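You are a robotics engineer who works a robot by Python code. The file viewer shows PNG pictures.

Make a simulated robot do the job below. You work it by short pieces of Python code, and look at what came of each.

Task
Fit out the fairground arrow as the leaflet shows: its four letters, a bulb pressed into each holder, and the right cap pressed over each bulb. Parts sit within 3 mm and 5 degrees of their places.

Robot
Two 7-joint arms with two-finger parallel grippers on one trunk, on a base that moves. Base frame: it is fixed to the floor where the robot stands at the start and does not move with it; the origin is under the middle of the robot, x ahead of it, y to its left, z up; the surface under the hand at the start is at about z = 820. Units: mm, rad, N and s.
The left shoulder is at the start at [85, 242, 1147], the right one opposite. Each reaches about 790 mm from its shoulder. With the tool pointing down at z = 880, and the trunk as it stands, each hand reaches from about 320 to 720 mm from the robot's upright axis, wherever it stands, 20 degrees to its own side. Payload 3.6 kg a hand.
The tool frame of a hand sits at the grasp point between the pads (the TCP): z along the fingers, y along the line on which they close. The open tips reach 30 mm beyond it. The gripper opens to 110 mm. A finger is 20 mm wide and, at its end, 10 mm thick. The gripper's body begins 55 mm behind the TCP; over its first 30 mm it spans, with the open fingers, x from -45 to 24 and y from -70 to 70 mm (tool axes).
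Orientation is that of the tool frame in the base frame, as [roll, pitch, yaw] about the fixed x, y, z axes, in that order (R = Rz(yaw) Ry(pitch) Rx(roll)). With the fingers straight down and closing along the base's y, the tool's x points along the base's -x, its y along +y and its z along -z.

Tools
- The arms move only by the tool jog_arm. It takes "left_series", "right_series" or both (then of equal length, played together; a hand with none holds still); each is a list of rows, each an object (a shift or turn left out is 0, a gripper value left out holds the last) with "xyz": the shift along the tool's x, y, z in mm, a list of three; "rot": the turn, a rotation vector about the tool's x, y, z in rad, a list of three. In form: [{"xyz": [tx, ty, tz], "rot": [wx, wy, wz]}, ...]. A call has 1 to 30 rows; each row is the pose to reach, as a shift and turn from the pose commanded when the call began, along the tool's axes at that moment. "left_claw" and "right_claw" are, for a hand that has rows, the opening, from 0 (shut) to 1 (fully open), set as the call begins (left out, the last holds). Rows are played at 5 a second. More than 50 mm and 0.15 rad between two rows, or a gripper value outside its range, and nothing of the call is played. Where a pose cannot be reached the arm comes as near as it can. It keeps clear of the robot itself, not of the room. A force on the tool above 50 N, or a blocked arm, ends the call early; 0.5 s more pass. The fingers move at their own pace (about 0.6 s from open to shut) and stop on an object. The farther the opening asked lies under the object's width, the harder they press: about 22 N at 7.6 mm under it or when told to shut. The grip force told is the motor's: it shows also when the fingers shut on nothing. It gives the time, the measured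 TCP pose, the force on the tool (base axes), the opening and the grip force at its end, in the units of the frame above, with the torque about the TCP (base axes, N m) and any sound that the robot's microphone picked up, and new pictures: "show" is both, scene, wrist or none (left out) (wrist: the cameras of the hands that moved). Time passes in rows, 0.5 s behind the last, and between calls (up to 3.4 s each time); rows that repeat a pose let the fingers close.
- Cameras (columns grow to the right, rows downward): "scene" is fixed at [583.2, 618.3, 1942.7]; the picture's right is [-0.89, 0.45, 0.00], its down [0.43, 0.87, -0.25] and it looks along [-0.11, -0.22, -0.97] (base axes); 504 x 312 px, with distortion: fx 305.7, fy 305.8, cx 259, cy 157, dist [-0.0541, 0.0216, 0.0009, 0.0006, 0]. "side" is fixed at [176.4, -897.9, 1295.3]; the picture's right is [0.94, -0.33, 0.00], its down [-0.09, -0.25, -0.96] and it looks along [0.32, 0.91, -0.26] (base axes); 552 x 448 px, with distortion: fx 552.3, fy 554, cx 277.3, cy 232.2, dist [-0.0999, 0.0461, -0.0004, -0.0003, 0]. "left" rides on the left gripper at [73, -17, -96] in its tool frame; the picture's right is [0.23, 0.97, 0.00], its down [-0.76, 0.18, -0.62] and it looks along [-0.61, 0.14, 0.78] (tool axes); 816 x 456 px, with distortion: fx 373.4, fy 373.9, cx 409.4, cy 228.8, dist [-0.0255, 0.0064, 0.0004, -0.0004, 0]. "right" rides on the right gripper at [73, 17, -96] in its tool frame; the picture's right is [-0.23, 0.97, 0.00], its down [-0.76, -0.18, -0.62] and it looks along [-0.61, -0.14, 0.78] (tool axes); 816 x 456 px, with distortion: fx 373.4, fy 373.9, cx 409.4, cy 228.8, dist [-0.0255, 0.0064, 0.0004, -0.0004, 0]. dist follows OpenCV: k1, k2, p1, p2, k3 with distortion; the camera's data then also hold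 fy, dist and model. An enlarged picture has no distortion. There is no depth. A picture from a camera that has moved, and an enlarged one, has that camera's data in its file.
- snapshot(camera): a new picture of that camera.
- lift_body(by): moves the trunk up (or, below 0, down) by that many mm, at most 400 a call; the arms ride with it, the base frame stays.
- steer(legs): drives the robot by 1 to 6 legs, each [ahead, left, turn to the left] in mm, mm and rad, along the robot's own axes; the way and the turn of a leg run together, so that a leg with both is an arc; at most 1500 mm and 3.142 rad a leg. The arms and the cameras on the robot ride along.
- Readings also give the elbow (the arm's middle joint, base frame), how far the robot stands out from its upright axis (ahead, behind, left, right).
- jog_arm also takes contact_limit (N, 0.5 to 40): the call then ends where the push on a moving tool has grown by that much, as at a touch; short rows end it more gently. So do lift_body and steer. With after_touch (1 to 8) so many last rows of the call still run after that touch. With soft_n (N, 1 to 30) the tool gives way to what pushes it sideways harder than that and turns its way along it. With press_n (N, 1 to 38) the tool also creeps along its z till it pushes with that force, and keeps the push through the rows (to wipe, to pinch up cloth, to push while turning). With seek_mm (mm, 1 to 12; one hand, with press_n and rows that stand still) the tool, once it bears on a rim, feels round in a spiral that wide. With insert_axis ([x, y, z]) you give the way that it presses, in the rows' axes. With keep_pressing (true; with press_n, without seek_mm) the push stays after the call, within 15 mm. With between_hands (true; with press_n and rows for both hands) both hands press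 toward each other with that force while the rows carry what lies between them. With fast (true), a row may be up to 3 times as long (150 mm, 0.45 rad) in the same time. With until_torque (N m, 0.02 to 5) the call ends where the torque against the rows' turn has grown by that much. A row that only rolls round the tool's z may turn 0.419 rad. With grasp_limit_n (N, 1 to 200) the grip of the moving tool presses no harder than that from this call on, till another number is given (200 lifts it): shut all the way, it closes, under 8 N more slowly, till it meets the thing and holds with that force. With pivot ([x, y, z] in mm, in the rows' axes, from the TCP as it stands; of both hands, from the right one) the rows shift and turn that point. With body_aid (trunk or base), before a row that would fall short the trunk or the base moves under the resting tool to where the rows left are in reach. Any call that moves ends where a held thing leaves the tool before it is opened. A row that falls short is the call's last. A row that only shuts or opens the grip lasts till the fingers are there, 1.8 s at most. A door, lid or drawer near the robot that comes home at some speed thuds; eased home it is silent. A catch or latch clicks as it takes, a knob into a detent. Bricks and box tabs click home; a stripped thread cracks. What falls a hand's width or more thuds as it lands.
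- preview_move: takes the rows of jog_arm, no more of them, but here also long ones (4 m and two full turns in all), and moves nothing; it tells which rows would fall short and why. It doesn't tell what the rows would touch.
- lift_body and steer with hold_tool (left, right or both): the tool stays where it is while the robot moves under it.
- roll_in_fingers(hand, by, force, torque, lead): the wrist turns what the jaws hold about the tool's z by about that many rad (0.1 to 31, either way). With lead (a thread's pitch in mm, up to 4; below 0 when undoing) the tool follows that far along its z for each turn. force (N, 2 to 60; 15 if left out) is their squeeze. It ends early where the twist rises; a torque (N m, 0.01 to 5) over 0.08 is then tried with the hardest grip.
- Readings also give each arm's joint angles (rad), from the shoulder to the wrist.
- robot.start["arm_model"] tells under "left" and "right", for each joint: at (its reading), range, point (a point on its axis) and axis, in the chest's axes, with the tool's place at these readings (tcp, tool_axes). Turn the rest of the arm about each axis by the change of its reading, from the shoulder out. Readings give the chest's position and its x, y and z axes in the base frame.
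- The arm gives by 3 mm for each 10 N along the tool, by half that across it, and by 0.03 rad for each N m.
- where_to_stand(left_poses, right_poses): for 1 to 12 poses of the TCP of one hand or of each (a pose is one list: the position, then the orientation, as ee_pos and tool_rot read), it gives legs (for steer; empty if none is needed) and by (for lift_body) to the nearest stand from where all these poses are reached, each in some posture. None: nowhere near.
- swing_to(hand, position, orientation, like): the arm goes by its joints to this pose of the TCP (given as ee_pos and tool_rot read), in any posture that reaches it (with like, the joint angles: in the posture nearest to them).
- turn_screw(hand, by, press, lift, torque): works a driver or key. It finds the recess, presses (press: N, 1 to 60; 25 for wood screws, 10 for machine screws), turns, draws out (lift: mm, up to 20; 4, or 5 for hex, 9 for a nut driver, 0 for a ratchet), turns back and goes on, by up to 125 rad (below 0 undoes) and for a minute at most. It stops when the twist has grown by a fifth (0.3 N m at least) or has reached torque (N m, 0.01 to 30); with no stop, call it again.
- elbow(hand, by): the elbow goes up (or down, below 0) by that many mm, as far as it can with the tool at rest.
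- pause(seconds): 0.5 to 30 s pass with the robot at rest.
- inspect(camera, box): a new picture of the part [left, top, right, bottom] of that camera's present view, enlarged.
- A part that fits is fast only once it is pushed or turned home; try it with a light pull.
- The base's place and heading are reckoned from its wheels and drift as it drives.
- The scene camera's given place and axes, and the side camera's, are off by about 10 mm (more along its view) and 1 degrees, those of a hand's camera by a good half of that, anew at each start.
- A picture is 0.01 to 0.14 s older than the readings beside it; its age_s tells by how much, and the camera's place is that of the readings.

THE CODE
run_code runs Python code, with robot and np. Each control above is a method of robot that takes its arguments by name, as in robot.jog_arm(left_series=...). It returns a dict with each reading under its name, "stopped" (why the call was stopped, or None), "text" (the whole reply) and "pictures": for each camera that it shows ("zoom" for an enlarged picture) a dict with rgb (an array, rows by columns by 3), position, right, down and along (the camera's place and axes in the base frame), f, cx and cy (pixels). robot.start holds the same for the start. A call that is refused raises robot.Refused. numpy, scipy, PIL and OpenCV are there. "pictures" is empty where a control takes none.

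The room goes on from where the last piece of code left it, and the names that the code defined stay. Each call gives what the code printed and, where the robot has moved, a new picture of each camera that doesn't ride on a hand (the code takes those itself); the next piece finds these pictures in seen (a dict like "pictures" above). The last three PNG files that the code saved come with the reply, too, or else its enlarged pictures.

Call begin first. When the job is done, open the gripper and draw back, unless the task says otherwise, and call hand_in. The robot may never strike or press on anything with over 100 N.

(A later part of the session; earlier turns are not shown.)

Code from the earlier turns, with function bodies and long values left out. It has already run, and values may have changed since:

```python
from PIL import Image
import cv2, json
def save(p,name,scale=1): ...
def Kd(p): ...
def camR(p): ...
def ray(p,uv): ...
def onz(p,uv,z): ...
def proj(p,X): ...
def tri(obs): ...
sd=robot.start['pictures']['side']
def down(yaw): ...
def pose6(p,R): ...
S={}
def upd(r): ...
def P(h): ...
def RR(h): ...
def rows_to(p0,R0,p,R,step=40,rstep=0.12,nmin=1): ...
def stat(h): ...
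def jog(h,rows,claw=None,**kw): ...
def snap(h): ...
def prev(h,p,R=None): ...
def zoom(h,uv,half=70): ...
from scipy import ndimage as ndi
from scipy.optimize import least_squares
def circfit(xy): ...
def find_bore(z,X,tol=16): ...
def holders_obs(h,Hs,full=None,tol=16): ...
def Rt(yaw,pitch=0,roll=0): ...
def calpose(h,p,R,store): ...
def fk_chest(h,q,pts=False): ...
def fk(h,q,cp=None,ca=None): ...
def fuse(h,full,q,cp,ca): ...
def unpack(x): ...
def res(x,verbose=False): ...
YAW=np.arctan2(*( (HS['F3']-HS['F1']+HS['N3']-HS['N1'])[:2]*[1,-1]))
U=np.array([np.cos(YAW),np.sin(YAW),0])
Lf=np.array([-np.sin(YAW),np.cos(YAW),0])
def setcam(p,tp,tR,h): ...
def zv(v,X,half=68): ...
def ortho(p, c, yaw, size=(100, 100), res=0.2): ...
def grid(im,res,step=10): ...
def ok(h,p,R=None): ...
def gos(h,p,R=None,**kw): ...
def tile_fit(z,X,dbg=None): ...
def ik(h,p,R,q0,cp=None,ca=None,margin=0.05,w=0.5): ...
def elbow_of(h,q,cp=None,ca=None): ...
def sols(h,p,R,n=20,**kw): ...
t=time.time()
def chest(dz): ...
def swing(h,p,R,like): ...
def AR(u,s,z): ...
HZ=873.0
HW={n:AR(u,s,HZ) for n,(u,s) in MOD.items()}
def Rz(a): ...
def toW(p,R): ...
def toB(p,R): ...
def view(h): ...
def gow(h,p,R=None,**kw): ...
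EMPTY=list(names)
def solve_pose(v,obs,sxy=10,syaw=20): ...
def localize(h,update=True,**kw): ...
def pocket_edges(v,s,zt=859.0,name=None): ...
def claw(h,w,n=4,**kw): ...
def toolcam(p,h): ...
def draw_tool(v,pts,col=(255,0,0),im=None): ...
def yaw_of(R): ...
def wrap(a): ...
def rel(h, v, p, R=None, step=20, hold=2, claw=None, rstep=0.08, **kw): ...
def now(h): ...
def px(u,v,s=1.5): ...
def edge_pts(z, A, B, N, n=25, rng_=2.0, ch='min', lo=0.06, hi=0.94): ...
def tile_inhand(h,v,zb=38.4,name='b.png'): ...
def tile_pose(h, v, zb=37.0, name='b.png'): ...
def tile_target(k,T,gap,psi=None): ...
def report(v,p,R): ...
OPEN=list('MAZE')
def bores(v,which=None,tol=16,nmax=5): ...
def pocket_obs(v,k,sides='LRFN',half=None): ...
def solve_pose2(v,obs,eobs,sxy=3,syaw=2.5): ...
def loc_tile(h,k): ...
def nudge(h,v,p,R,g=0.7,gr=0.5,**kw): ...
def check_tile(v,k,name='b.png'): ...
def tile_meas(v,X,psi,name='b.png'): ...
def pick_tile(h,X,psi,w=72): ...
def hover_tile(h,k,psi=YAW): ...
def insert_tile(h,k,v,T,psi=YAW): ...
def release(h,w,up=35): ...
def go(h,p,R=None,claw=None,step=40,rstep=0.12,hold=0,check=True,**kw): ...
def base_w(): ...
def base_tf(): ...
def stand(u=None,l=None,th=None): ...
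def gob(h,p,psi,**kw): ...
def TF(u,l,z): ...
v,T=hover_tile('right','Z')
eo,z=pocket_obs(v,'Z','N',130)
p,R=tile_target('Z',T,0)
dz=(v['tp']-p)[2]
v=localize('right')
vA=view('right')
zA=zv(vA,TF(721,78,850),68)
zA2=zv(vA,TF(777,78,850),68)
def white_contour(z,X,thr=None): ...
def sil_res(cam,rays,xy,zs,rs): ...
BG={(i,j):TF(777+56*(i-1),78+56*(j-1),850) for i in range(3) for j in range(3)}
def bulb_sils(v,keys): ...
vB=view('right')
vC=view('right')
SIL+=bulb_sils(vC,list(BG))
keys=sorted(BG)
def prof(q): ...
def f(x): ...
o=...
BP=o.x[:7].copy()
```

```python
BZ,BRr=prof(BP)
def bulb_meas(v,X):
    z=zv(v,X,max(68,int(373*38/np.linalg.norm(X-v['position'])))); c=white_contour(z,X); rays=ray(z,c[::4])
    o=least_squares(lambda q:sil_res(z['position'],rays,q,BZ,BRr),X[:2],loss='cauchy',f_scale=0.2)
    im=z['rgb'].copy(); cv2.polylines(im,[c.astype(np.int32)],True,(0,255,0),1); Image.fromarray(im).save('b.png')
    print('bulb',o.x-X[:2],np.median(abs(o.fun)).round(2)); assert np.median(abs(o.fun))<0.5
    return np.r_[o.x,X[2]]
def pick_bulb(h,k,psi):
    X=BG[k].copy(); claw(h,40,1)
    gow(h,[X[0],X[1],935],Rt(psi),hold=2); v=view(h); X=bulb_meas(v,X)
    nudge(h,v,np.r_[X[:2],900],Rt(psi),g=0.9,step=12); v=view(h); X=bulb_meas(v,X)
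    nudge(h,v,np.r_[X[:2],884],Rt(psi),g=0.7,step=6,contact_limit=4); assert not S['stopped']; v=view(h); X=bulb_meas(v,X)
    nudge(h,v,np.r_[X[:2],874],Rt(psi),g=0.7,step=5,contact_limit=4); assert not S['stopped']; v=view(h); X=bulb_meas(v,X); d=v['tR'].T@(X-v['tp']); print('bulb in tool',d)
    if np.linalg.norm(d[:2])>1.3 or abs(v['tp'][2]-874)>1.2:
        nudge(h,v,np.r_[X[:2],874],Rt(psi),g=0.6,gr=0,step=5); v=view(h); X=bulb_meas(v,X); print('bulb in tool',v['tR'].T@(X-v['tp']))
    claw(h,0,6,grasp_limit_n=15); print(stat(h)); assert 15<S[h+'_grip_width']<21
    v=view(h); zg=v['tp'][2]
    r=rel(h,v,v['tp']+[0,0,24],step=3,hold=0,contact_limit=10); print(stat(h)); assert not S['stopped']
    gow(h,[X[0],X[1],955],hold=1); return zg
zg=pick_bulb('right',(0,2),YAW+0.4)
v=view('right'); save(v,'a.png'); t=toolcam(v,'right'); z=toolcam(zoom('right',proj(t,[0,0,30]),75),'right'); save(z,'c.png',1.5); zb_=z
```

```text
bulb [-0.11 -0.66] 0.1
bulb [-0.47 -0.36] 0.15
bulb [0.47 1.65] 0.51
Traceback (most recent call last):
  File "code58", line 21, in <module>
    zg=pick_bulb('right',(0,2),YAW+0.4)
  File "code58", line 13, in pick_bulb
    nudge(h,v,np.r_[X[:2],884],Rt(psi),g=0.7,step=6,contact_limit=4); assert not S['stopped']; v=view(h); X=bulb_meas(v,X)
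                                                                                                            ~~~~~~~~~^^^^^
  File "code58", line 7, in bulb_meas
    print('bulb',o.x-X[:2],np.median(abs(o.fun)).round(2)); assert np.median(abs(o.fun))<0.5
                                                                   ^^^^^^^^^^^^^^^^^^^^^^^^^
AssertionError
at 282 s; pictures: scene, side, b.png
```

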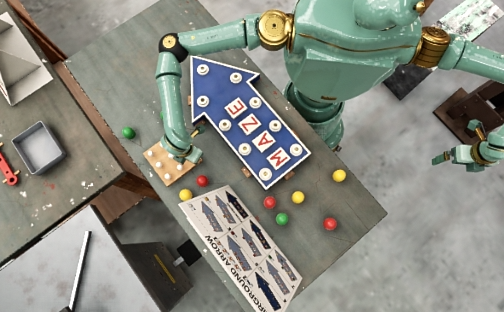

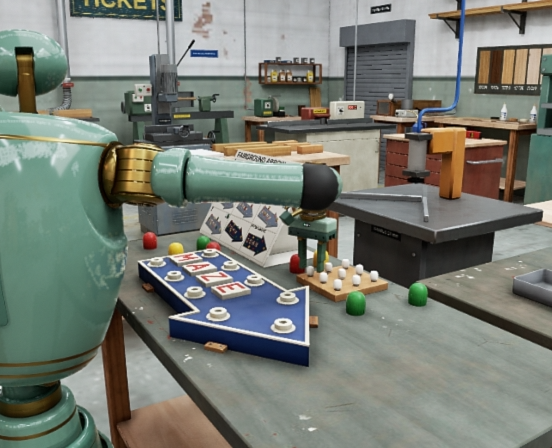

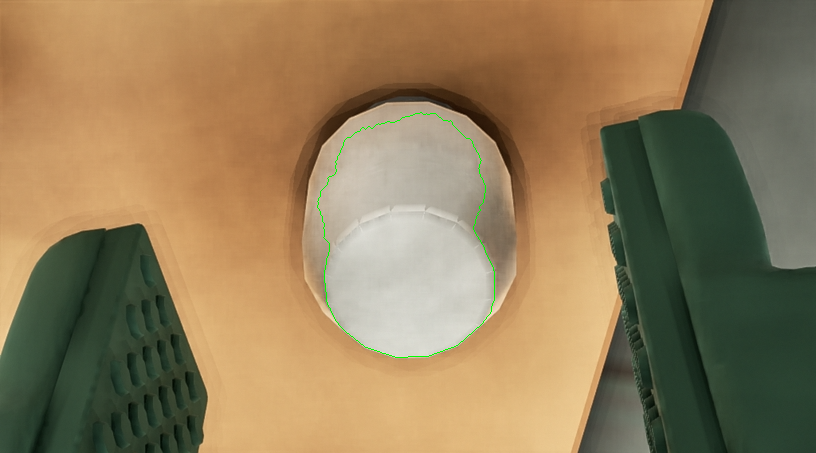

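```python
def lathe_hull(z,xy,zs,rs,n=72):
    a=np.linspace(0,2*np.pi,90,endpoint=False)
    Xs=np.stack([xy[0]+rs[:,None]*np.cos(a),xy[1]+rs[:,None]*np.sin(a),zs[:,None]+0*a],-1).reshape(-1,3)
    hl=cv2.convexHull(proj(z,Xs).astype(np.float32))[:,0].astype(float); hl=np.vstack([hl,hl[:1]])
    s=np.r_[0,np.cumsum(np.linalg.norm(np.diff(hl,axis=0),axis=1))]; t=np.linspace(0,s[-1],n,endpoint=False)
    pts=np.c_[np.interp(t,s,hl[:,0]),np.interp(t,s,hl[:,1])]
    tg=np.roll(pts,-1,0)-np.roll(pts,1,0); N=np.c_[tg[:,1],-tg[:,0]]; N/=np.linalg.norm(N,axis=1)[:,None]
    N*=np.sign(((pts-pts.mean(0))*N).sum(1))[:,None]
    return pts,N
def lathe_fit(z,xy,zs,rs,feat,ranges=(3.5,1.5,0.9),name='b.png',mind=1.2,free_z=False):
    g=cv2.GaussianBlur(feat(z['rgb'].astype(np.float32)),(0,0),1.0); xy=np.array(xy[:2],float); dz=0.0
    ppm=z['f']/np.linalg.norm(np.r_[xy,zs.mean()]-z['position'])
    for rg in ranges:
        pts,N=lathe_hull(z,xy,zs+dz,rs); ts=np.arange(-rg*ppm,rg*ppm,0.5); E=[]
        for p,n in zip(pts,N):
            uv=p+ts[:,None]*n
            if uv.min()<1 or uv[:,0].max()>g.shape[1]-2 or uv[:,1].max()>g.shape[0]-2: continue
            d=-ndi.gaussian_filter1d(ndi.map_coordinates(g,[uv[:,1],uv[:,0]],order=1),2,order=1)*2; i=np.argmax(d)
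            if 1<i<len(ts)-2 and d[i]>mind: E.append(uv[i])
        E=np.array(E); rays=ray(z,E)
        o=least_squares(lambda q:np.r_[sil_res(z['position'],rays,q[:2],zs+q[2],rs),q[2]*(0.02 if free_z else 50)],np.r_[xy,dz],loss='cauchy',f_scale=0.15*rg+0.05); xy=o.x[:2]; dz=o.x[2]
    if name:
        im=z['rgb'].copy()
        for p in E: cv2.circle(im,tuple(p.round().astype(int)),2,(255,0,255),-1)
        cv2.polylines(im,[lathe_hull(z,xy,zs+dz,rs)[0].round().astype(np.int32)],True,(0,255,255),1); Image.fromarray(im).save(name)
    return xy,dz,float(np.median(abs(o.fun))),len(E)
fblue=lambda im: im[...,2]
def bulb_meas(v,X):
    z=zv(v,X,max(68,int(373*38/np.linalg.norm(X-v['position']))))
    xy,dz,e,n=lathe_fit(z,X,BZ,BRr,fblue); print('bulb',xy-X[:2],round(e,2),n); assert e<0.4 and n>40
    return np.r_[xy,X[2]]
def grip_bulb(h,v,X,psi):
    nudge(h,v,np.r_[X[:2],874],Rt(psi),g=0.7,step=5,contact_limit=4); assert not S['stopped']; v=view(h); X=bulb_meas(v,X); d=v['tR'].T@(X-v['tp']); print('bulb in tool',d)
    if np.linalg.norm(d[:2])>1.3 or abs(v['tp'][2]-874)>1.2:
        nudge(h,v,np.r_[X[:2],874],Rt(psi),g=0.6,gr=0,step=5); v=view(h); X=bulb_meas(v,X); print('bulb in tool',v['tR'].T@(X-v['tp']))
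    claw(h,0,6,grasp_limit_n=15); print(stat(h)); assert 15<S[h+'_grip_width']<21
    v=view(h); zg=v['tp'][2]
    r=rel(h,v,v['tp']+[0,0,24],step=3,hold=0,contact_limit=10); print(stat(h)); assert not S['stopped']
    gow(h,[X[0],X[1],955],hold=1); return zg
def pick_bulb(h,k,psi):
    X=BG[k].copy(); claw(h,40,1)
    gow(h,[X[0],X[1],935],Rt(psi),hold=2); v=view(h); X=bulb_meas(v,X)
    nudge(h,v,np.r_[X[:2],900],Rt(psi),g=0.9,step=12); v=view(h); X=bulb_meas(v,X)
    nudge(h,v,np.r_[X[:2],884],Rt(psi),g=0.7,step=6,contact_limit=4); assert not S['stopped']; v=view(h); X=bulb_meas(v,X)
    return grip_bulb(h,v,X,psi)
v=view('right'); X=bulb_meas(v,BG[(0,2)])
zg=grip_bulb('right',v,X,YAW+0.4); print(zg)
v=view('right'); save(v,'a.png'); t=toolcam(v,'right'); z=toolcam(zoom('right',proj(t,[0,0,30]),75),'right'); save(z,'c.png',1.5); zb_=z
```

```text
bulb [-0.74 -0.85] 0.18 72
bulb [-0.63  0.47] 0.16 72
bulb in tool [-0.12 -0.22 21.28]
right p=[674.7 268.5 873.5] rot=[-3.139, -0.001, -2.55] F=[-0.3, -0.1, 0.3] w=18.1 gf=13.1 stop=None
right p=[675.5 268.8 896.7] rot=[-3.137, -0.001, -2.55] F=[0.5, 0.1, 0.2] w=18.1 gf=14.1 stop=None
873.9828052296417
at 289 s; pictures: scene, side, b.png, a.png, c.png
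```

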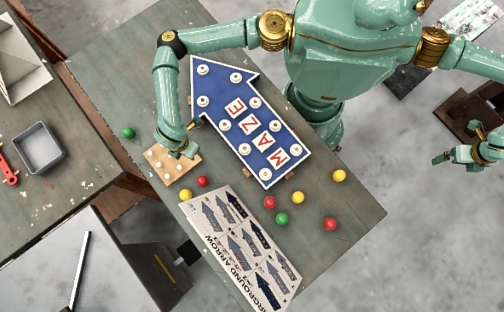

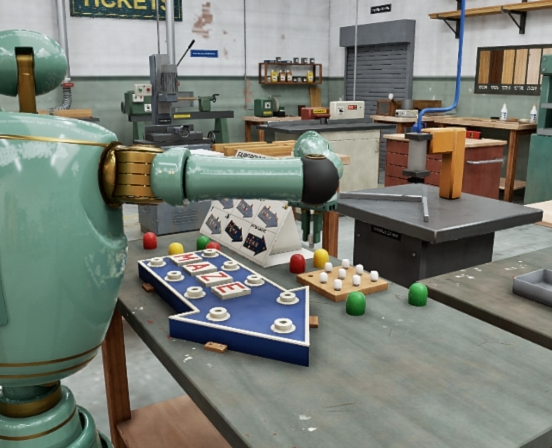

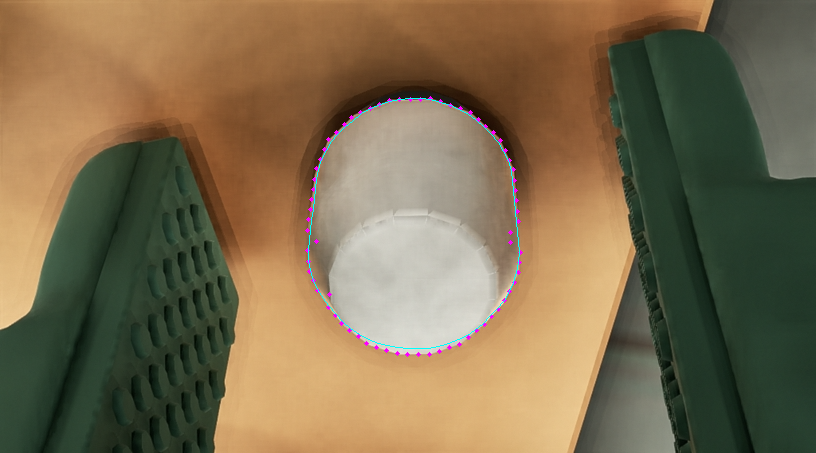

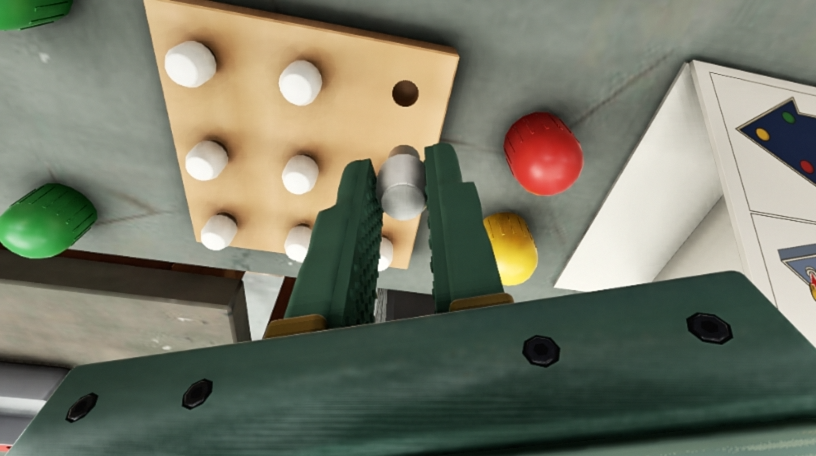

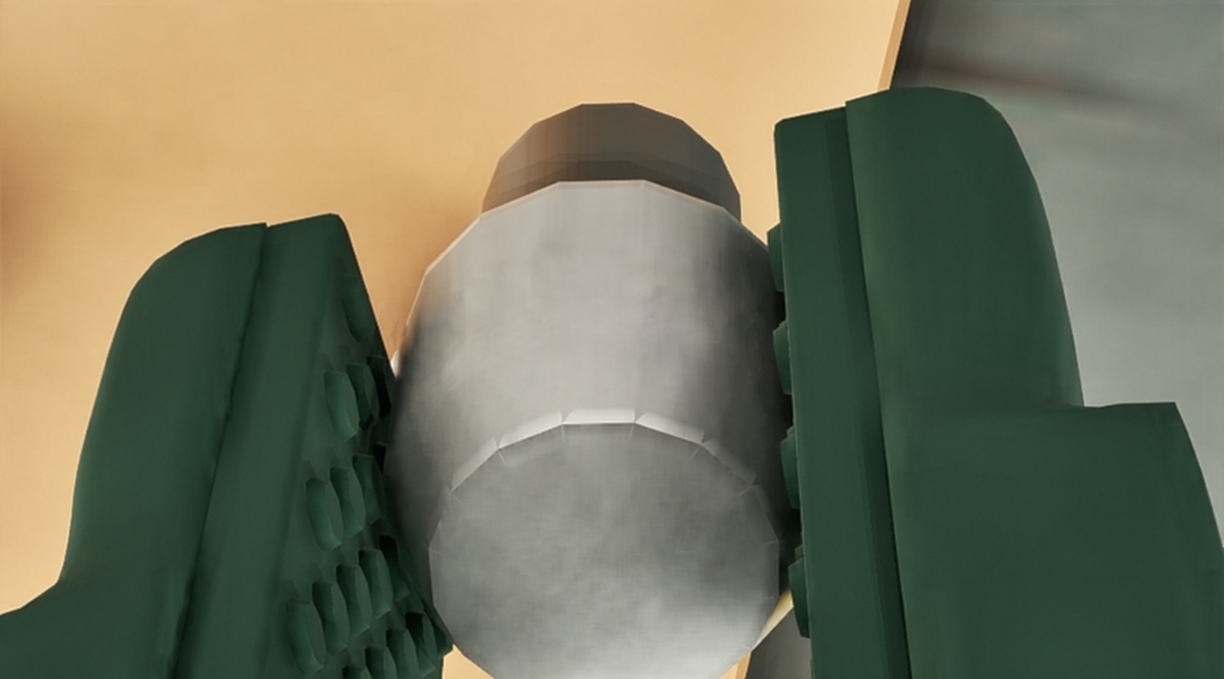

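```python
pts=[px(*uv) for uv in [(483,210),(497,162),(530,125),(582,104),(633,103),(686,121),(722,154),(739,194)]]
for zz in (42,44,46,48,50): 
    c,r,e=circfit(onz(zb_,pts[1:],zz)[:,:2]); print('base',zz,c,round(r,2),round(e,2))
pts=[px(*uv) for uv in [(430,545),(452,496),(500,447),(563,424),(635,424),(703,442),(753,487),(778,543)]]
for zz in (11,12,13,14,15):
    c,r,e=circfit(onz(zb_,pts,zz)[:,:2]); print('top',zz,c,round(r,2),round(e,2))
pts=[px(*uv) for uv in [(427,270),(481,215),(558,182),(644,180),(722,205)]]
for zz in (28,30,32):
    c,r,e=circfit(onz(zb_,pts,zz)[:,:2]); print('shoulder',zz,c,round(r,2),round(e,2))
gow('right',TF(620,200,965),Rt(YAW+0.5))
gow('right',[*HW['F1'][:2],950],Rt(YAW+0.6),hold=2); print(S['right_joint angles'],S['right_elbow'])
v=view('right'); save(v,'a.png')
uv=proj(sd,[*HW['F1'][:2],900]); z=zoom('side',uv,46); save(z,'b.png',1.6)
```

```text
base 42 [-0.22 -0.28] 6.49 0.03
base 44 [-1.24 -0.54] 6.58 0.03
base 46 [-2.25 -0.79] 6.68 0.04
base 48 [-3.27 -1.05] 6.77 0.04
base 50 [-4.29 -1.31] 6.87 0.04
top 11 [-0.08 -0.24] 7.3 0.06
top 12 [-0.74 -0.41] 7.37 0.06
top 13 [-1.4  -0.58] 7.44 0.06
top 14 [-2.06 -0.74] 7.51 0.06
top 15 [-2.72 -0.91] 7.58 0.07
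shoulder 28 [-0.39 -0.24] 9.68 0.02
shoulder 30 [-1.53 -0.53] 9.84 0.02
shoulder 32 [-2.67 -0.81] 10.0 0.02
[1.691, 0.836, -1.447, 1.895, 2.224, -2.019, 1.922] [571.3, 182.2, 1120.8]
at 292 s; pictures: scene, side, a.png, b.png
```

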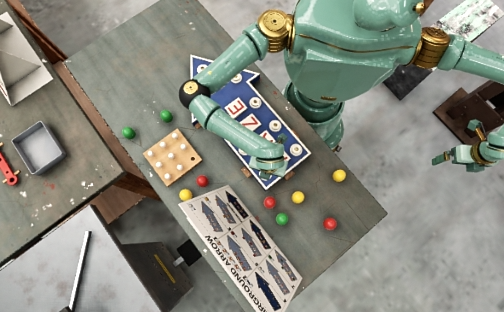

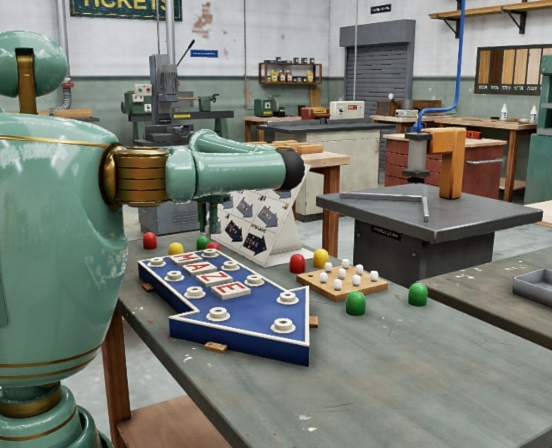

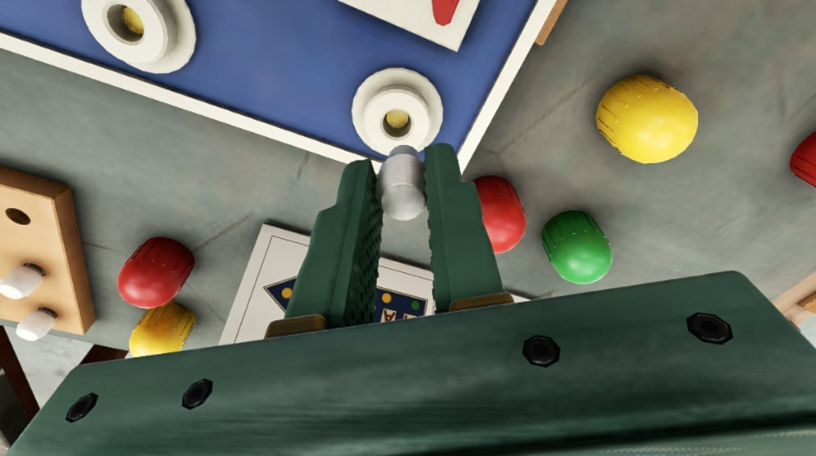

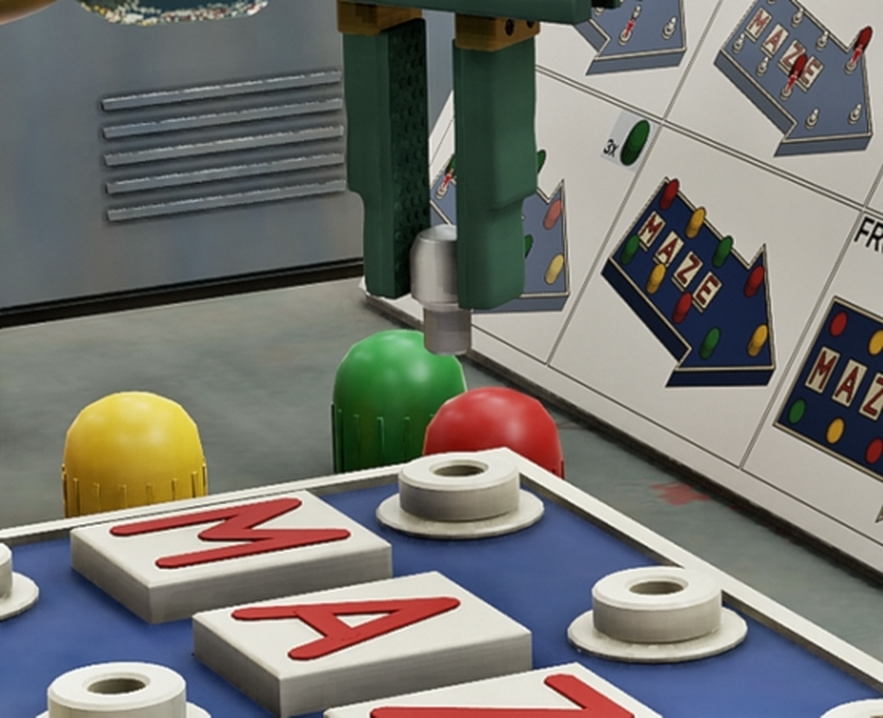

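```python
def arc_edges(z,c,r,feat,sign,angs,rg,mind=2,test=None):
    g=cv2.GaussianBlur(feat(z['rgb'].astype(np.float32)),(0,0),0.9); ts=np.arange(-rg,rg,0.04); E=[]; im=z['rgb'].astype(int)
    for a in angs:
        n=np.array([np.cos(a),np.sin(a),0]); uv=proj(z,c+(r+ts)[:,None]*n)
        if uv.min()<1 or uv[:,0].max()>g.shape[1]-2 or uv[:,1].max()>g.shape[0]-2: continue
        d=sign*ndi.gaussian_filter1d(ndi.map_coordinates(g,[uv[:,1],uv[:,0]],order=1),2.5,order=1); i=np.argmax(d)
        if 2<i<len(ts)-3 and d[i]>mind:
            if test:
                ui,uo=proj(z,c+(r+ts[i]+np.array([-0.7,1.6]))[:,None]*n).round().astype(int)
                try:
                    if not test(im[ui[1],ui[0]],im[uo[1],uo[0]]): continue
                except IndexError: continue
            E.append(uv[i])
    return np.array(E).reshape(-1,2)
fred=lambda im: im[...,0]
fmin=lambda im: im.min(2)
t_fl=lambda i,o: i.min()>60 and i.max()-i.min()<0.3*i.max() and o[2]>o[0]+6 and o[2]>o[1]+3
v=localize('right',update=True)
for n in ('F1','F2'):
    X=HW[n]; z=zv(v,X-[0,0,6],100); cam=z['position']; a0=np.arctan2(*(cam-X)[1::-1])
    E=arc_edges(z,X-[0,0,12],23,fred,-1,a0+np.linspace(-1.5,1.5,61),3,test=t_fl)
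    for zz in (859,860,861,862):
        c,r,e=circfit(onz(z,E,zz)[:,:2]); print(n,zz,c-X[:2],round(r,2),round(e,2),len(E))
    im=z['rgb'].copy()
    for p in E: cv2.circle(im,tuple(p.round().astype(int)),2,(255,0,255),-1)
    Image.fromarray(im).save('b.png' if n=='F1' else 'c.png')
```

```text
loc [('F1', 7.05)] corr [-0.76  0.78 -0.    0.    0.   -0.  ] res 0.0
{'t': array([ 4.78, -0.12,  0.  ]), 'a': np.float64(0.021276725884802686)}
F1 859 [0.97 0.6 ] 23.19 0.07 48
F1 860 [0.64 0.41] 23.06 0.07 48
F1 861 [0.31 0.22] 22.94 0.06 48
F1 862 [-0.02  0.03] 22.81 0.06 48
F2 859 [1.51 0.54] 22.09 0.13 32
F2 860 [1.04 0.98] 21.97 0.13 32
F2 861 [0.56 1.42] 21.85 0.13 32
F2 862 [0.09 1.86] 21.73 0.13 32
at 292 s; pictures: b.png, c.png
```

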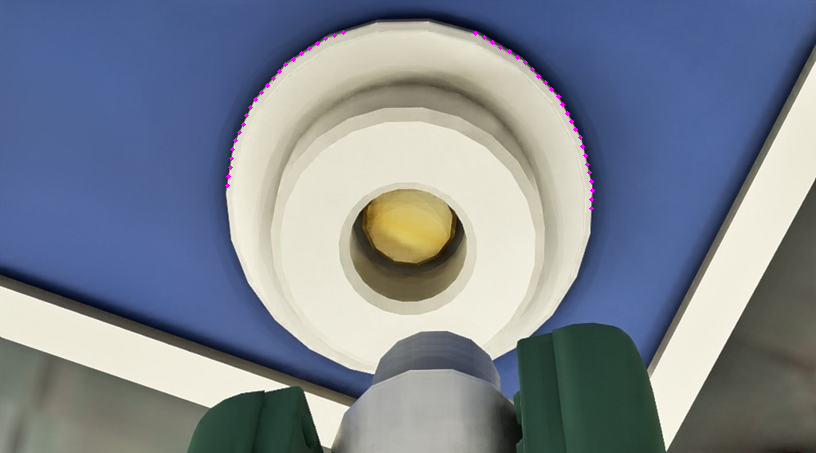

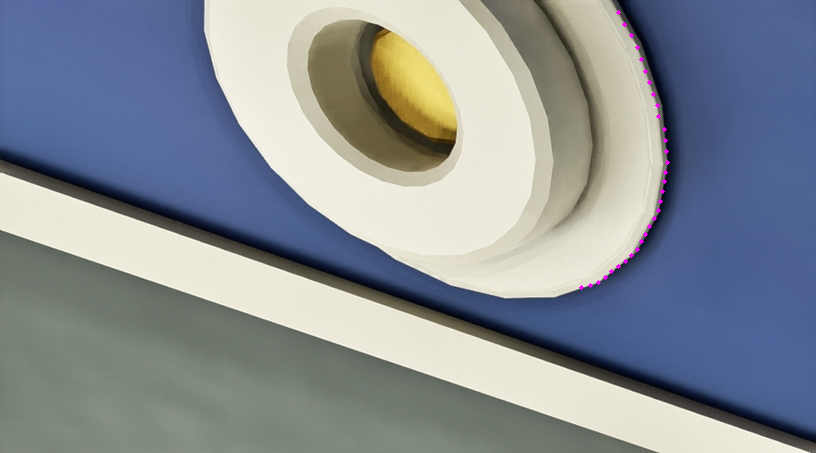

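```python
def fit_fixed(z,E,zc,r,c0):
    xy=onz(z,E,zc)[:,:2]; o=least_squares(lambda q:np.linalg.norm(xy-q,axis=1)-r,c0[:2],loss='cauchy',f_scale=0.15)
    return o.x,float(np.median(abs(o.fun)))
def mark(z,Es,name):
    im=z['rgb'].copy()
    for E in Es:
        for p in E: cv2.circle(im,tuple(p.round().astype(int)),2,(255,0,255),-1)
    Image.fromarray(im).save(name)
def flange_meas(v,n,z=None,X=None,rgs=(5,1.5)):
    X=HW[n] if X is None else X
    if z is None: z=zv(v,X-[0,0,12],max(68,int(373*56/np.linalg.norm(X-v['position']))))
    a0=np.arctan2(*(z['position']-X)[1::-1]); c=X[:2]
    for rg in rgs:
        E=arc_edges(z,np.r_[c,861.8],22.85,fred,-1,a0+np.linspace(-1.7,1.7,69),rg,test=t_fl,mind=1.5)
        if len(E)<12: return None,9,E,z
        c,e=fit_fixed(z,E,861.8,22.85,c)
    return c,e,E,z
def holder_meas(v,n,name='b.png'):
    X=HW[n]; cf,ef,Ef,z=flange_meas(v,n); a0=np.arctan2(*(z['position']-X)[1::-1]); c=X[:2] if cf is None else cf
    E=arc_edges(z,np.r_[c,HZ],7.02,fblue,1,a0+np.linspace(-1.25,1.25,41),0.9); cb,eb=(fit_fixed(z,E,HZ,7.02,c) if len(E)>15 else (None,9))
    mark(z,[E,Ef],name)
    print('  holder: flange',None if cf is None else cf-X[:2],round(ef,2),len(Ef),'bore',None if cb is None else cb-X[:2],round(eb,2),len(E))
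    c=cb if eb<0.1 else cf; assert min(ef,eb)<0.25
    return np.r_[c,HZ]
def bulb_inhand(h,zg,name='c.png'):
    zb=42+(zg-874); t=toolcam(snap(h),h); z=toolcam(zoom(h,proj(t,[0,0,zb-14]),80),h); a0=np.arctan2(*z['position'][1::-1]); c=np.array([0,-0.3]); best=None
    for sign in (1,-1):
        c=np.array([0,-0.3])
        for rg in (2.2,0.8):
            E=arc_edges(z,np.r_[c,zb],6.5,fred,sign,a0+np.linspace(-1.1,1.1,31),rg,mind=1.5)
            if len(E)<15: e=9; break
            c,e=fit_fixed(z,E,zb,6.5,c)
        if best is None or e<best[1]: best=(c,e,E)
    c,e,E=best; mark(z,[E],name); print('bulb base in hand',c,round(e,3),len(E)); assert e<0.15
    return np.r_[c,zb]
def hover_part(h,n,B,psi,gaps,ztop,meas):
    R=Rt(psi); v=view(h); X=meas(v,n)
    for gap,g in gaps:
        p=np.r_[X[:2],ztop+gap]-R@B; nudge(h,v,p,R,g=g,step=7,contact_limit=4 if gap<10 else 20); assert not S['stopped'],S['stopped']
        v=view(h); X=meas(v,n); d=v['tp']+v['tR']@B-np.r_[X[:2],ztop]; print('gap',gap,'off',d,'tilt mrad',1000*v['tR'][:2,2])
    return v,X,d
psi=YAW+0.6
B=bulb_inhand('right',zg)
v,X,d=hover_part('right','F1',B,psi,((20,0.8),(11,0.7),(6.5,0.6),(4,0.6)),874,holder_meas); save(v,'a.png')
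```

```text
bulb base in hand [-0.36 -0.33] 0.029 29
  holder: flange [0.08 0.09] 0.06 69 bore [-0.05  0.02] 0.02 41
  holder: flange [-0.67 -0.36] 0.06 69 bore [-0.74 -0.39] 0.02 41
gap 20 off [ 1.84 -1.33 19.43] tilt mrad [3.83 3.95]
  holder: flange [ 0.02 -0.64] 0.06 69 bore [-0.08 -0.68] 0.04 40
gap 11 off [0.36 0.92 9.61] tilt mrad [-0.51 -5.01]
  holder: flange [-0.62  0.15] 0.05 69 bore [-0.77  0.04] 0.02 39
gap 6.5 off [ 0.82 -0.52  6.32] tilt mrad [-1.23 -3.61]
  holder: flange [-0.74 -0.33] 0.05 69 bore [-0.91 -0.44] 0.02 39
gap 4 off [1.42 0.38 4.17] tilt mrad [2.8  2.75]
at 296 s; pictures: scene, side, c.png, b.png, a.png
```

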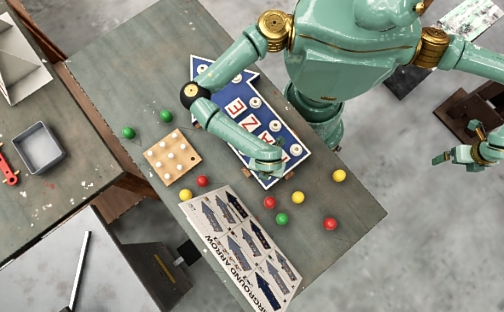

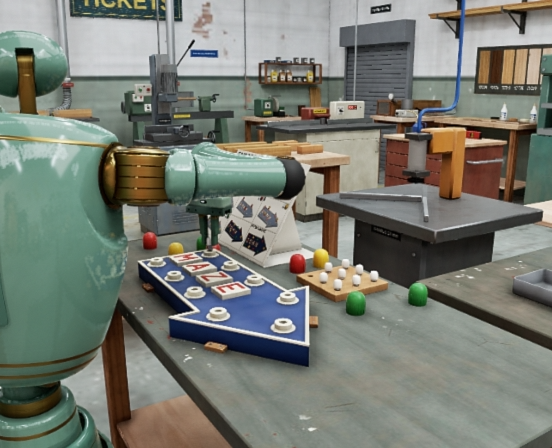

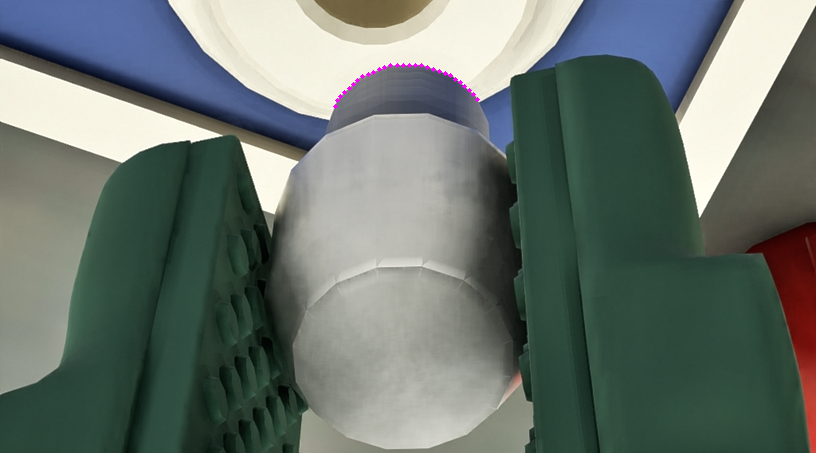

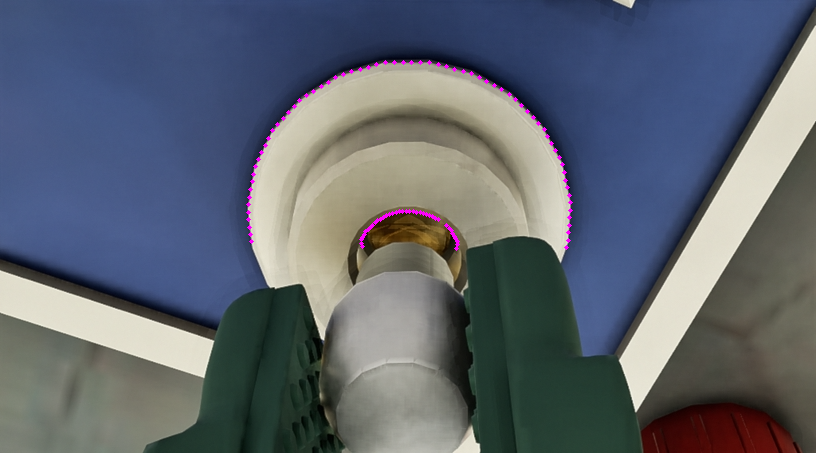

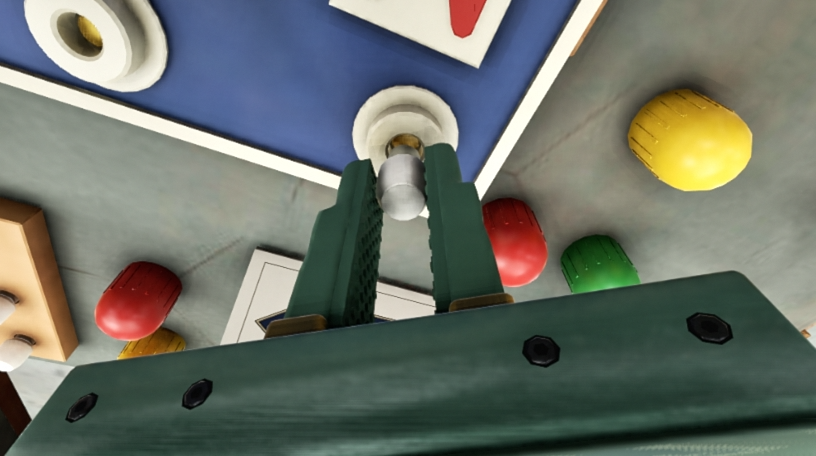

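```python
def centre(h,n,B,v,X,d,gap,ztop,meas,tol=0.5,nmax=5):
    for i in range(nmax):
        if np.linalg.norm(d[:2])<tol: break
        gap-=0.3
        rel(h,v,v['tp']+np.r_[-0.7*d[:2],min(gap-d[2],-0.2)],step=3)
        v=view(h); X=meas(v,n); d=v['tp']+v['tR']@B-np.r_[X[:2],ztop]; print('centre: off',d)
    return v,X,d
v,X,d=centre('right','F1',B,v,X,d,4,874,holder_meas)
r=rel('right',v,v['tp']+np.r_[-0.5*d[:2],-d[2]-14],step=1.2,hold=0,contact_limit=5); print(r['text'])
v=view('right'); print('depth',874-(v['tp']+v['tR']@B)[2]); save(v,'a.png')
save(zoom('side',proj(sd,[*HW['F1'][:2],885]),46),'c.png',1.6)
```

```text
holder: flange [-0.62  0.02] 0.06 69 bore [-0.76 -0.06] 0.03 40
centre: off [-0.08 -0.09  4.24]
clock: 299.3
left_ee_pos: [-64.5, 721.2, 1038.0]
left_tool_rot: [-3.137, 0.001, -2.155]
left_wrist_force: [-0.5, -0.2, 0.7]
left_wrist_torque: [0.0, 0.02, -0.01]
left_grip_width: 109.9
left_grip_force: 0.1
left_joint angles: [2.21, 1.321, -1.759, 2.021, 2.529, -2.157, 1.457]
left_elbow: [-328.3, 617.3, 1174.9]
right_ee_pos: [466.5, 449.0, 910.6]
right_tool_rot: [3.139, 0.001, -2.348]
right_wrist_force: [0.4, -1.0, 2.7]
right_wrist_torque: [-0.03, 0.02, -0.04]
right_grip_width: 18.1
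right_grip_force: 13.7
right_joint angles: [1.59, 0.843, -1.454, 1.901, 2.087, -1.943, 1.876]
right_elbow: [568.8, 177.8, 1098.8]
right joints allow a turn about the tool's z of: [1.222, -5.411]
trunk travel left (down, up): [-251.0, 512.0]
robot x, y, heading: [13.7, 162.6, 0.989]
stands out: [539.0, 319.0, 605.0, 522.0]
chest position: [54.3, 223.7, 1137.2]
chest axes: [[0.5403, 0.8186, -0.195], [-0.8346, 0.5508, -0.0001], [0.1073, 0.1628, 0.9808]]
heard: snap
stopped in row 12 (right hand): the force on the tool changed by as much as was asked; the commanded pose now lies on the row's line, as far along as the tool got
depth 5.130502865598714
at 299 s; pictures: scene, side, b.png, a.png, c.png
```

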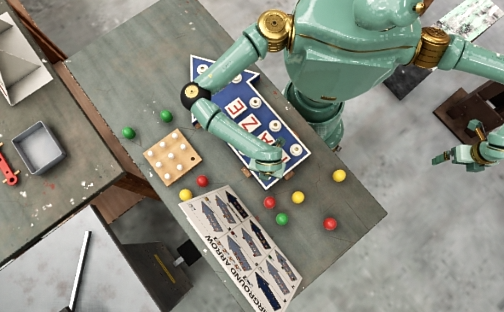

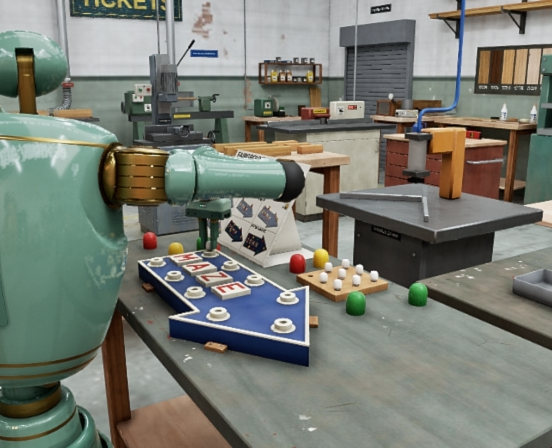

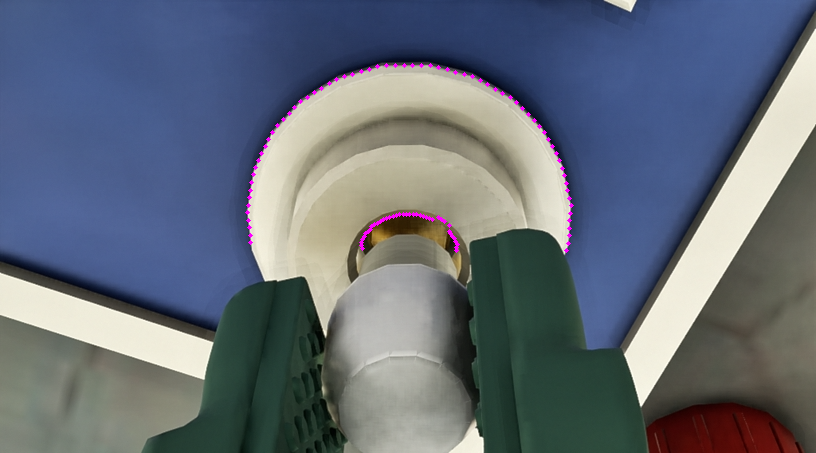

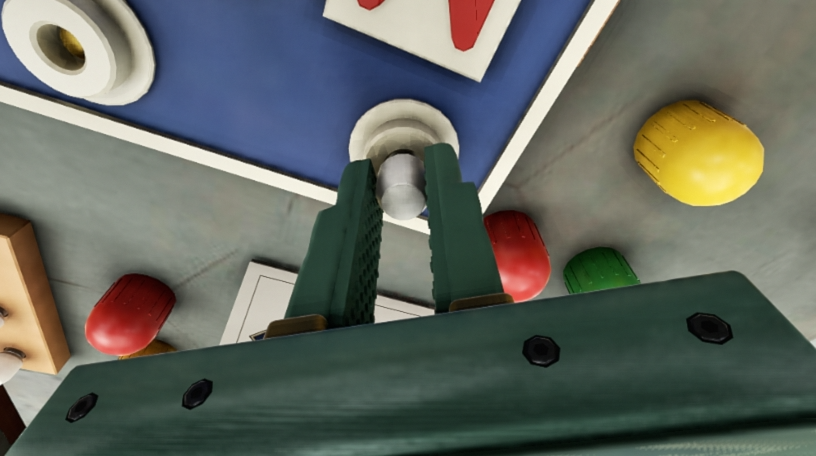

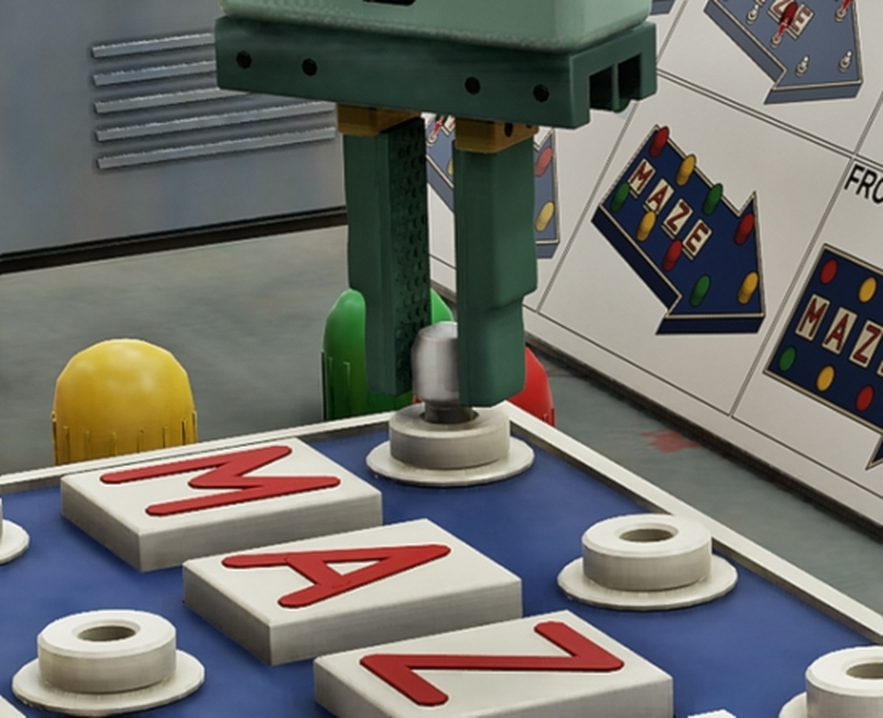

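```python
def heard(r):
    return [l for l in r['text'].split('\n') if l.startswith('heard') or 'went since' in l or 'left the' in l or 'slid' in l]
def push_step(h,dz,n=3):
    r=jog(h,[dict(xyz=[0,0,float(dz)])]*n); v=view(h)
    print('push',dz,'z',round(v['tp'][2],2),'F',S.get(h+'_mean force'),'w',S[h+'_grip_width'],heard(r)); return v
for i in range(4):
    v=push_step('right',1.0,4)
    if S['right_mean force'][2]>13: break
t=toolcam(v,'right'); z=toolcam(zoom('right',proj(t,[0,0,28]),80),'right'); save(z,'b.png')
save(zoom('side',proj(sd,[*HW['F1'][:2],885]),46),'c.png',1.6)
```

```text
push 1.0 z 910.95 F [-0.45, -1.44, 3.79] w 18.1 []
push 1.0 z 910.93 F [-0.26, -2.09, 5.7] w 18.1 []
push 1.0 z 911.0 F [-0.32, -2.18, 6.74] w 18.1 []
push 1.0 z 911.01 F [-0.05, -2.61, 11.01] w 18.1 []
at 303 s; pictures: scene, side, b.png, c.png
```

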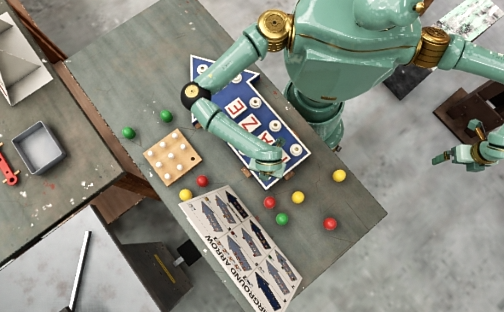

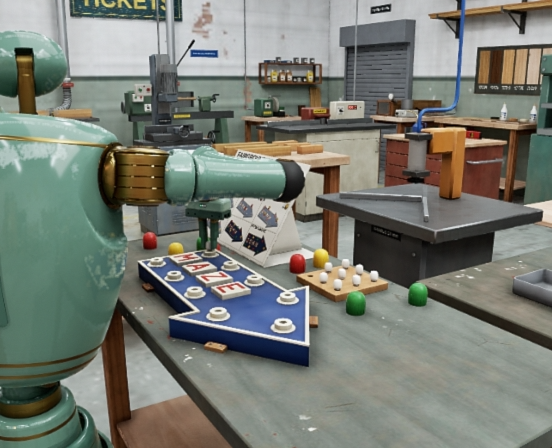

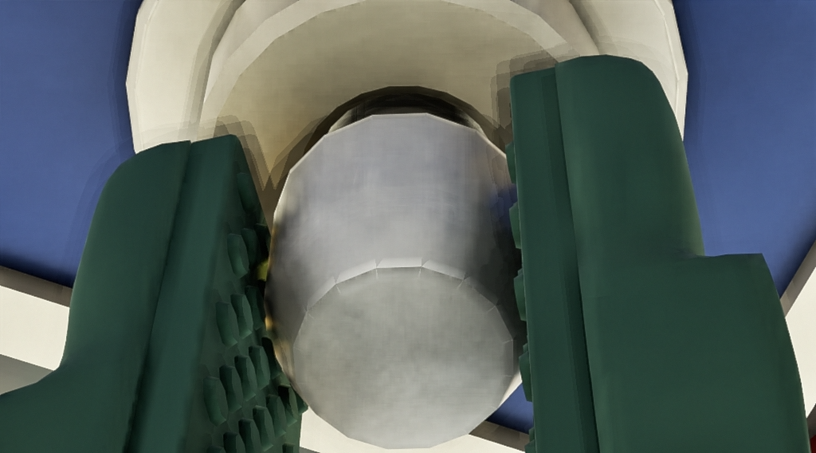

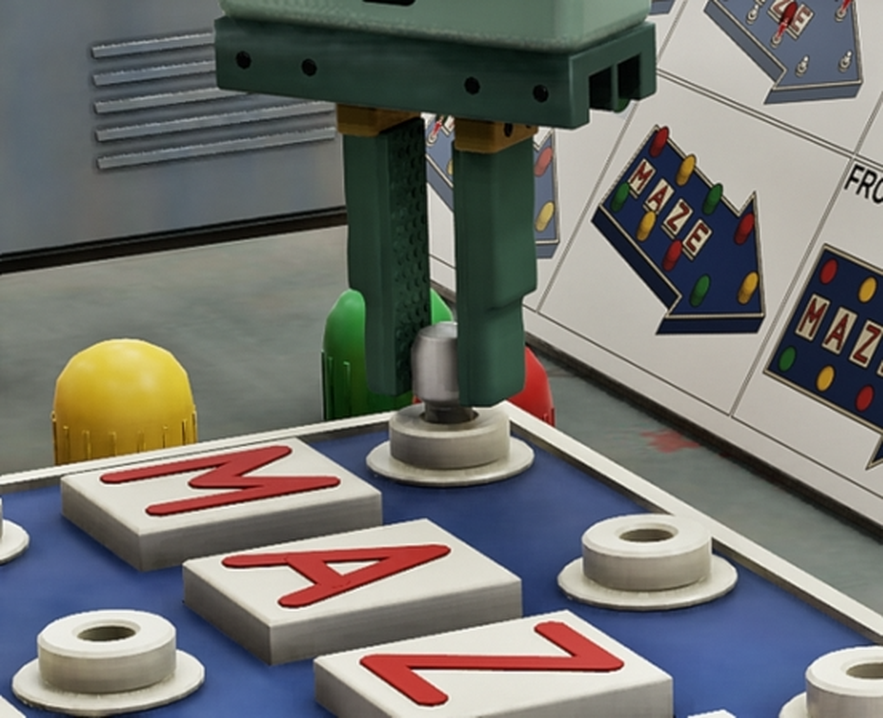

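```python
v=push_step('right',1.5,4)
for dz in (-5,-1.5,-1,-1,-1):
    v=push_step('right',dz,4)
    if S['right_mean force'][2]<-2.5 or v['tp'][2]>912.5: break
```

```text
push 1.5 z 910.34 F [-0.22, -2.95, 12.53] w 18.1 []
push -5 z 910.54 F [-2.58, -0.96, 2.95] w 18.1 []
push -1.5 z 910.41 F [-0.99, -0.72, 0.92] w 18.1 []
push -1 z 910.52 F [-1.08, -1.47, -4.43] w 18.1 []
at 307 s; pictures: scene, side
```

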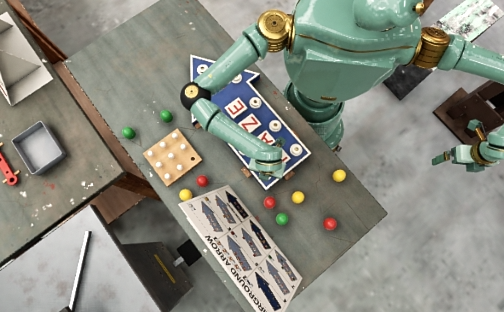

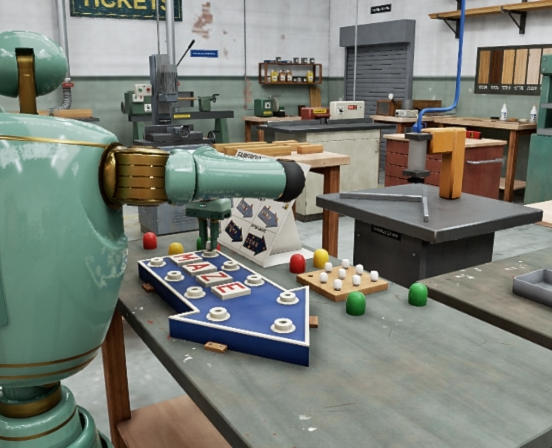

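```python
v=push_step('right',2.5,4)
release('right',34,40); EMPTY.remove('F1')
v=view('right'); save(v,'a.png')
def seat(h,n,B,v,d,ztop,travel,fmax,zexp):
    r=rel(h,v,v['tp']+np.r_[-0.5*d[:2],-d[2]-travel],step=1.2,hold=0,contact_limit=6); snd=heard(r)
    v=view(h); dep=ztop-(v['tp']+v['tR']@B)[2]; print('in: depth',round(dep,2),S[h+'_wrist_force'],snd)
    if dep<zexp-2.2: return v,dep,False
    for i in range(4):
        v=push_step(h,2.0,4)
        if S[h+'_mean force'][2]>fmax: break
    dep=ztop-(v['tp']+v['tR']@B)[2]; print('seated depth',round(dep,2))
    return v,dep,True
def pull_test(h):
    v=view(h); z0=v['tp'][2]
    v=push_step(h,-max(0.5,0.3*S[h+'_mean force'][2]),4)
    for i in range(7):
        v=push_step(h,-0.8,4)
        if S[h+'_mean force'][2]<-2.0 or v['tp'][2]>z0+2: break
    good=S[h+'_mean force'][2]<-2.0 and v['tp'][2]<z0+2
    v=push_step(h,3.0,4)
    return good
def place_bulb(h,n,zg,psi):
    gow(h,[*HW[n][:2],950],Rt(psi),hold=2); print(S[h+'_joint angles'])
    v=localize(h); B=bulb_inhand(h,zg)
    R=Rt(psi); v=view(h); X=holder_meas(v,n)
    for gap,g,gr in ((20,0.8,0.6),(10,0.7,0),(4.5,0.7,0)):
        p=np.r_[X[:2],874+gap]-R@B; nudge(h,v,p,R,g=g,gr=gr,step=7,contact_limit=4); assert not S['stopped'],S['stopped']
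        v=view(h); X=holder_meas(v,n); d=v['tp']+v['tR']@B-np.r_[X[:2],874]; print('gap',gap,'off',d,'tilt mrad',1000*v['tR'][:2,2])
    v,X,d=centre(h,n,B,v,X,d,4.5,874,holder_meas)
    G.update(B=B,v=v,d=d)
    v,dep,good=seat(h,n,B,v,d,874,12,10,5.3)
    assert good and pull_test(h)
    release(h,34,40); EMPTY.remove(n); v=view(h); save(v,'a.png')
G={}
gow('right',TF(620,200,965),Rt(YAW+0.5))
zg=pick_bulb('right',(1,2),YAW+0.4)
place_bulb('right','F2',zg,YAW+0.6)
```

```text
push 2.5 z 910.57 F [-1.07, -2.79, 0.24] w 18.1 []
right p=[466.5 448.8 910.6] rot=[3.14, 0.001, -2.349] F=[1.0, 0.7, 1.5] w=34.0 gf=0.0 stop=None
bulb [-0.69 -0.45] 0.21 72
bulb [-0.91 -0.28] 0.17 72
bulb [0.2  0.79] 0.19 72
bulb [ 0.66 -0.29] 0.2 72
bulb in tool [-0.11 -1.25 22.02]
right p=[730.5 278.8 874. ] rot=[3.138, 0.002, -2.546] F=[-0.3, -0.5, -0.6] w=18.5 gf=13.9 stop=None
right p=[729.9 279.4 897.9] rot=[3.138, 0.002, -2.546] F=[-0.2, 0.2, 0.2] w=18.5 gf=12.9 stop=None
[1.648, 1.246, -1.414, 2.231, 2.227, -1.997, 1.838]
loc [('F2', 7.09), ('F3', 7.06)] corr [ 0.49 -0.9   0.25 -0.11 -0.02 -0.72] res 0.003
{'t': array([ 5.02, -0.67,  0.  ]), 'a': np.float64(0.02055528143836149)}
bulb base in hand [ 0.29 -0.36] 0.036 29
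  holder: flange [-0.07 -0.04] 0.06 69 bore [-0.13 -0.09] 0.01 41
  holder: flange [ 0.28 -1.26] 0.06 69 bore [ 0.12 -1.34] 0.01 41
gap 20 off [ 0.38 -0.24 18.74] tilt mrad [ 2.85 -1.24]
  holder: flange [ 0.32 -1.62] 0.06 68 bore [ 0.14 -1.7 ] 0.02 41
gap 10 off [-1.63  0.52 10.26] tilt mrad [ 1.71 -1.06]
  holder: flange [ 0.77 -0.55] 0.05 69 bore [ 0.65 -0.61] 0.02 41
gap 4.5 off [-0.24  0.05  4.89] tilt mrad [ 2.27 -0.72]
in: depth -2.75 [-0.6, -1.7, 1.5] []
Traceback (most recent call last):
  File "code66", line 38, in <module>
    place_bulb('right','F2',zg,YAW+0.6)
    ~~~~~~~~~~^^^^^^^^^^^^^^^^^^^^^^^^^
  File "code66", line 33, in place_bulb
    assert good and pull_test(h)
           ^^^^^^^^^^^^^^^^^^^^^
AssertionError
at 330 s; pictures: scene, side, a.png, c.png, b.png
```

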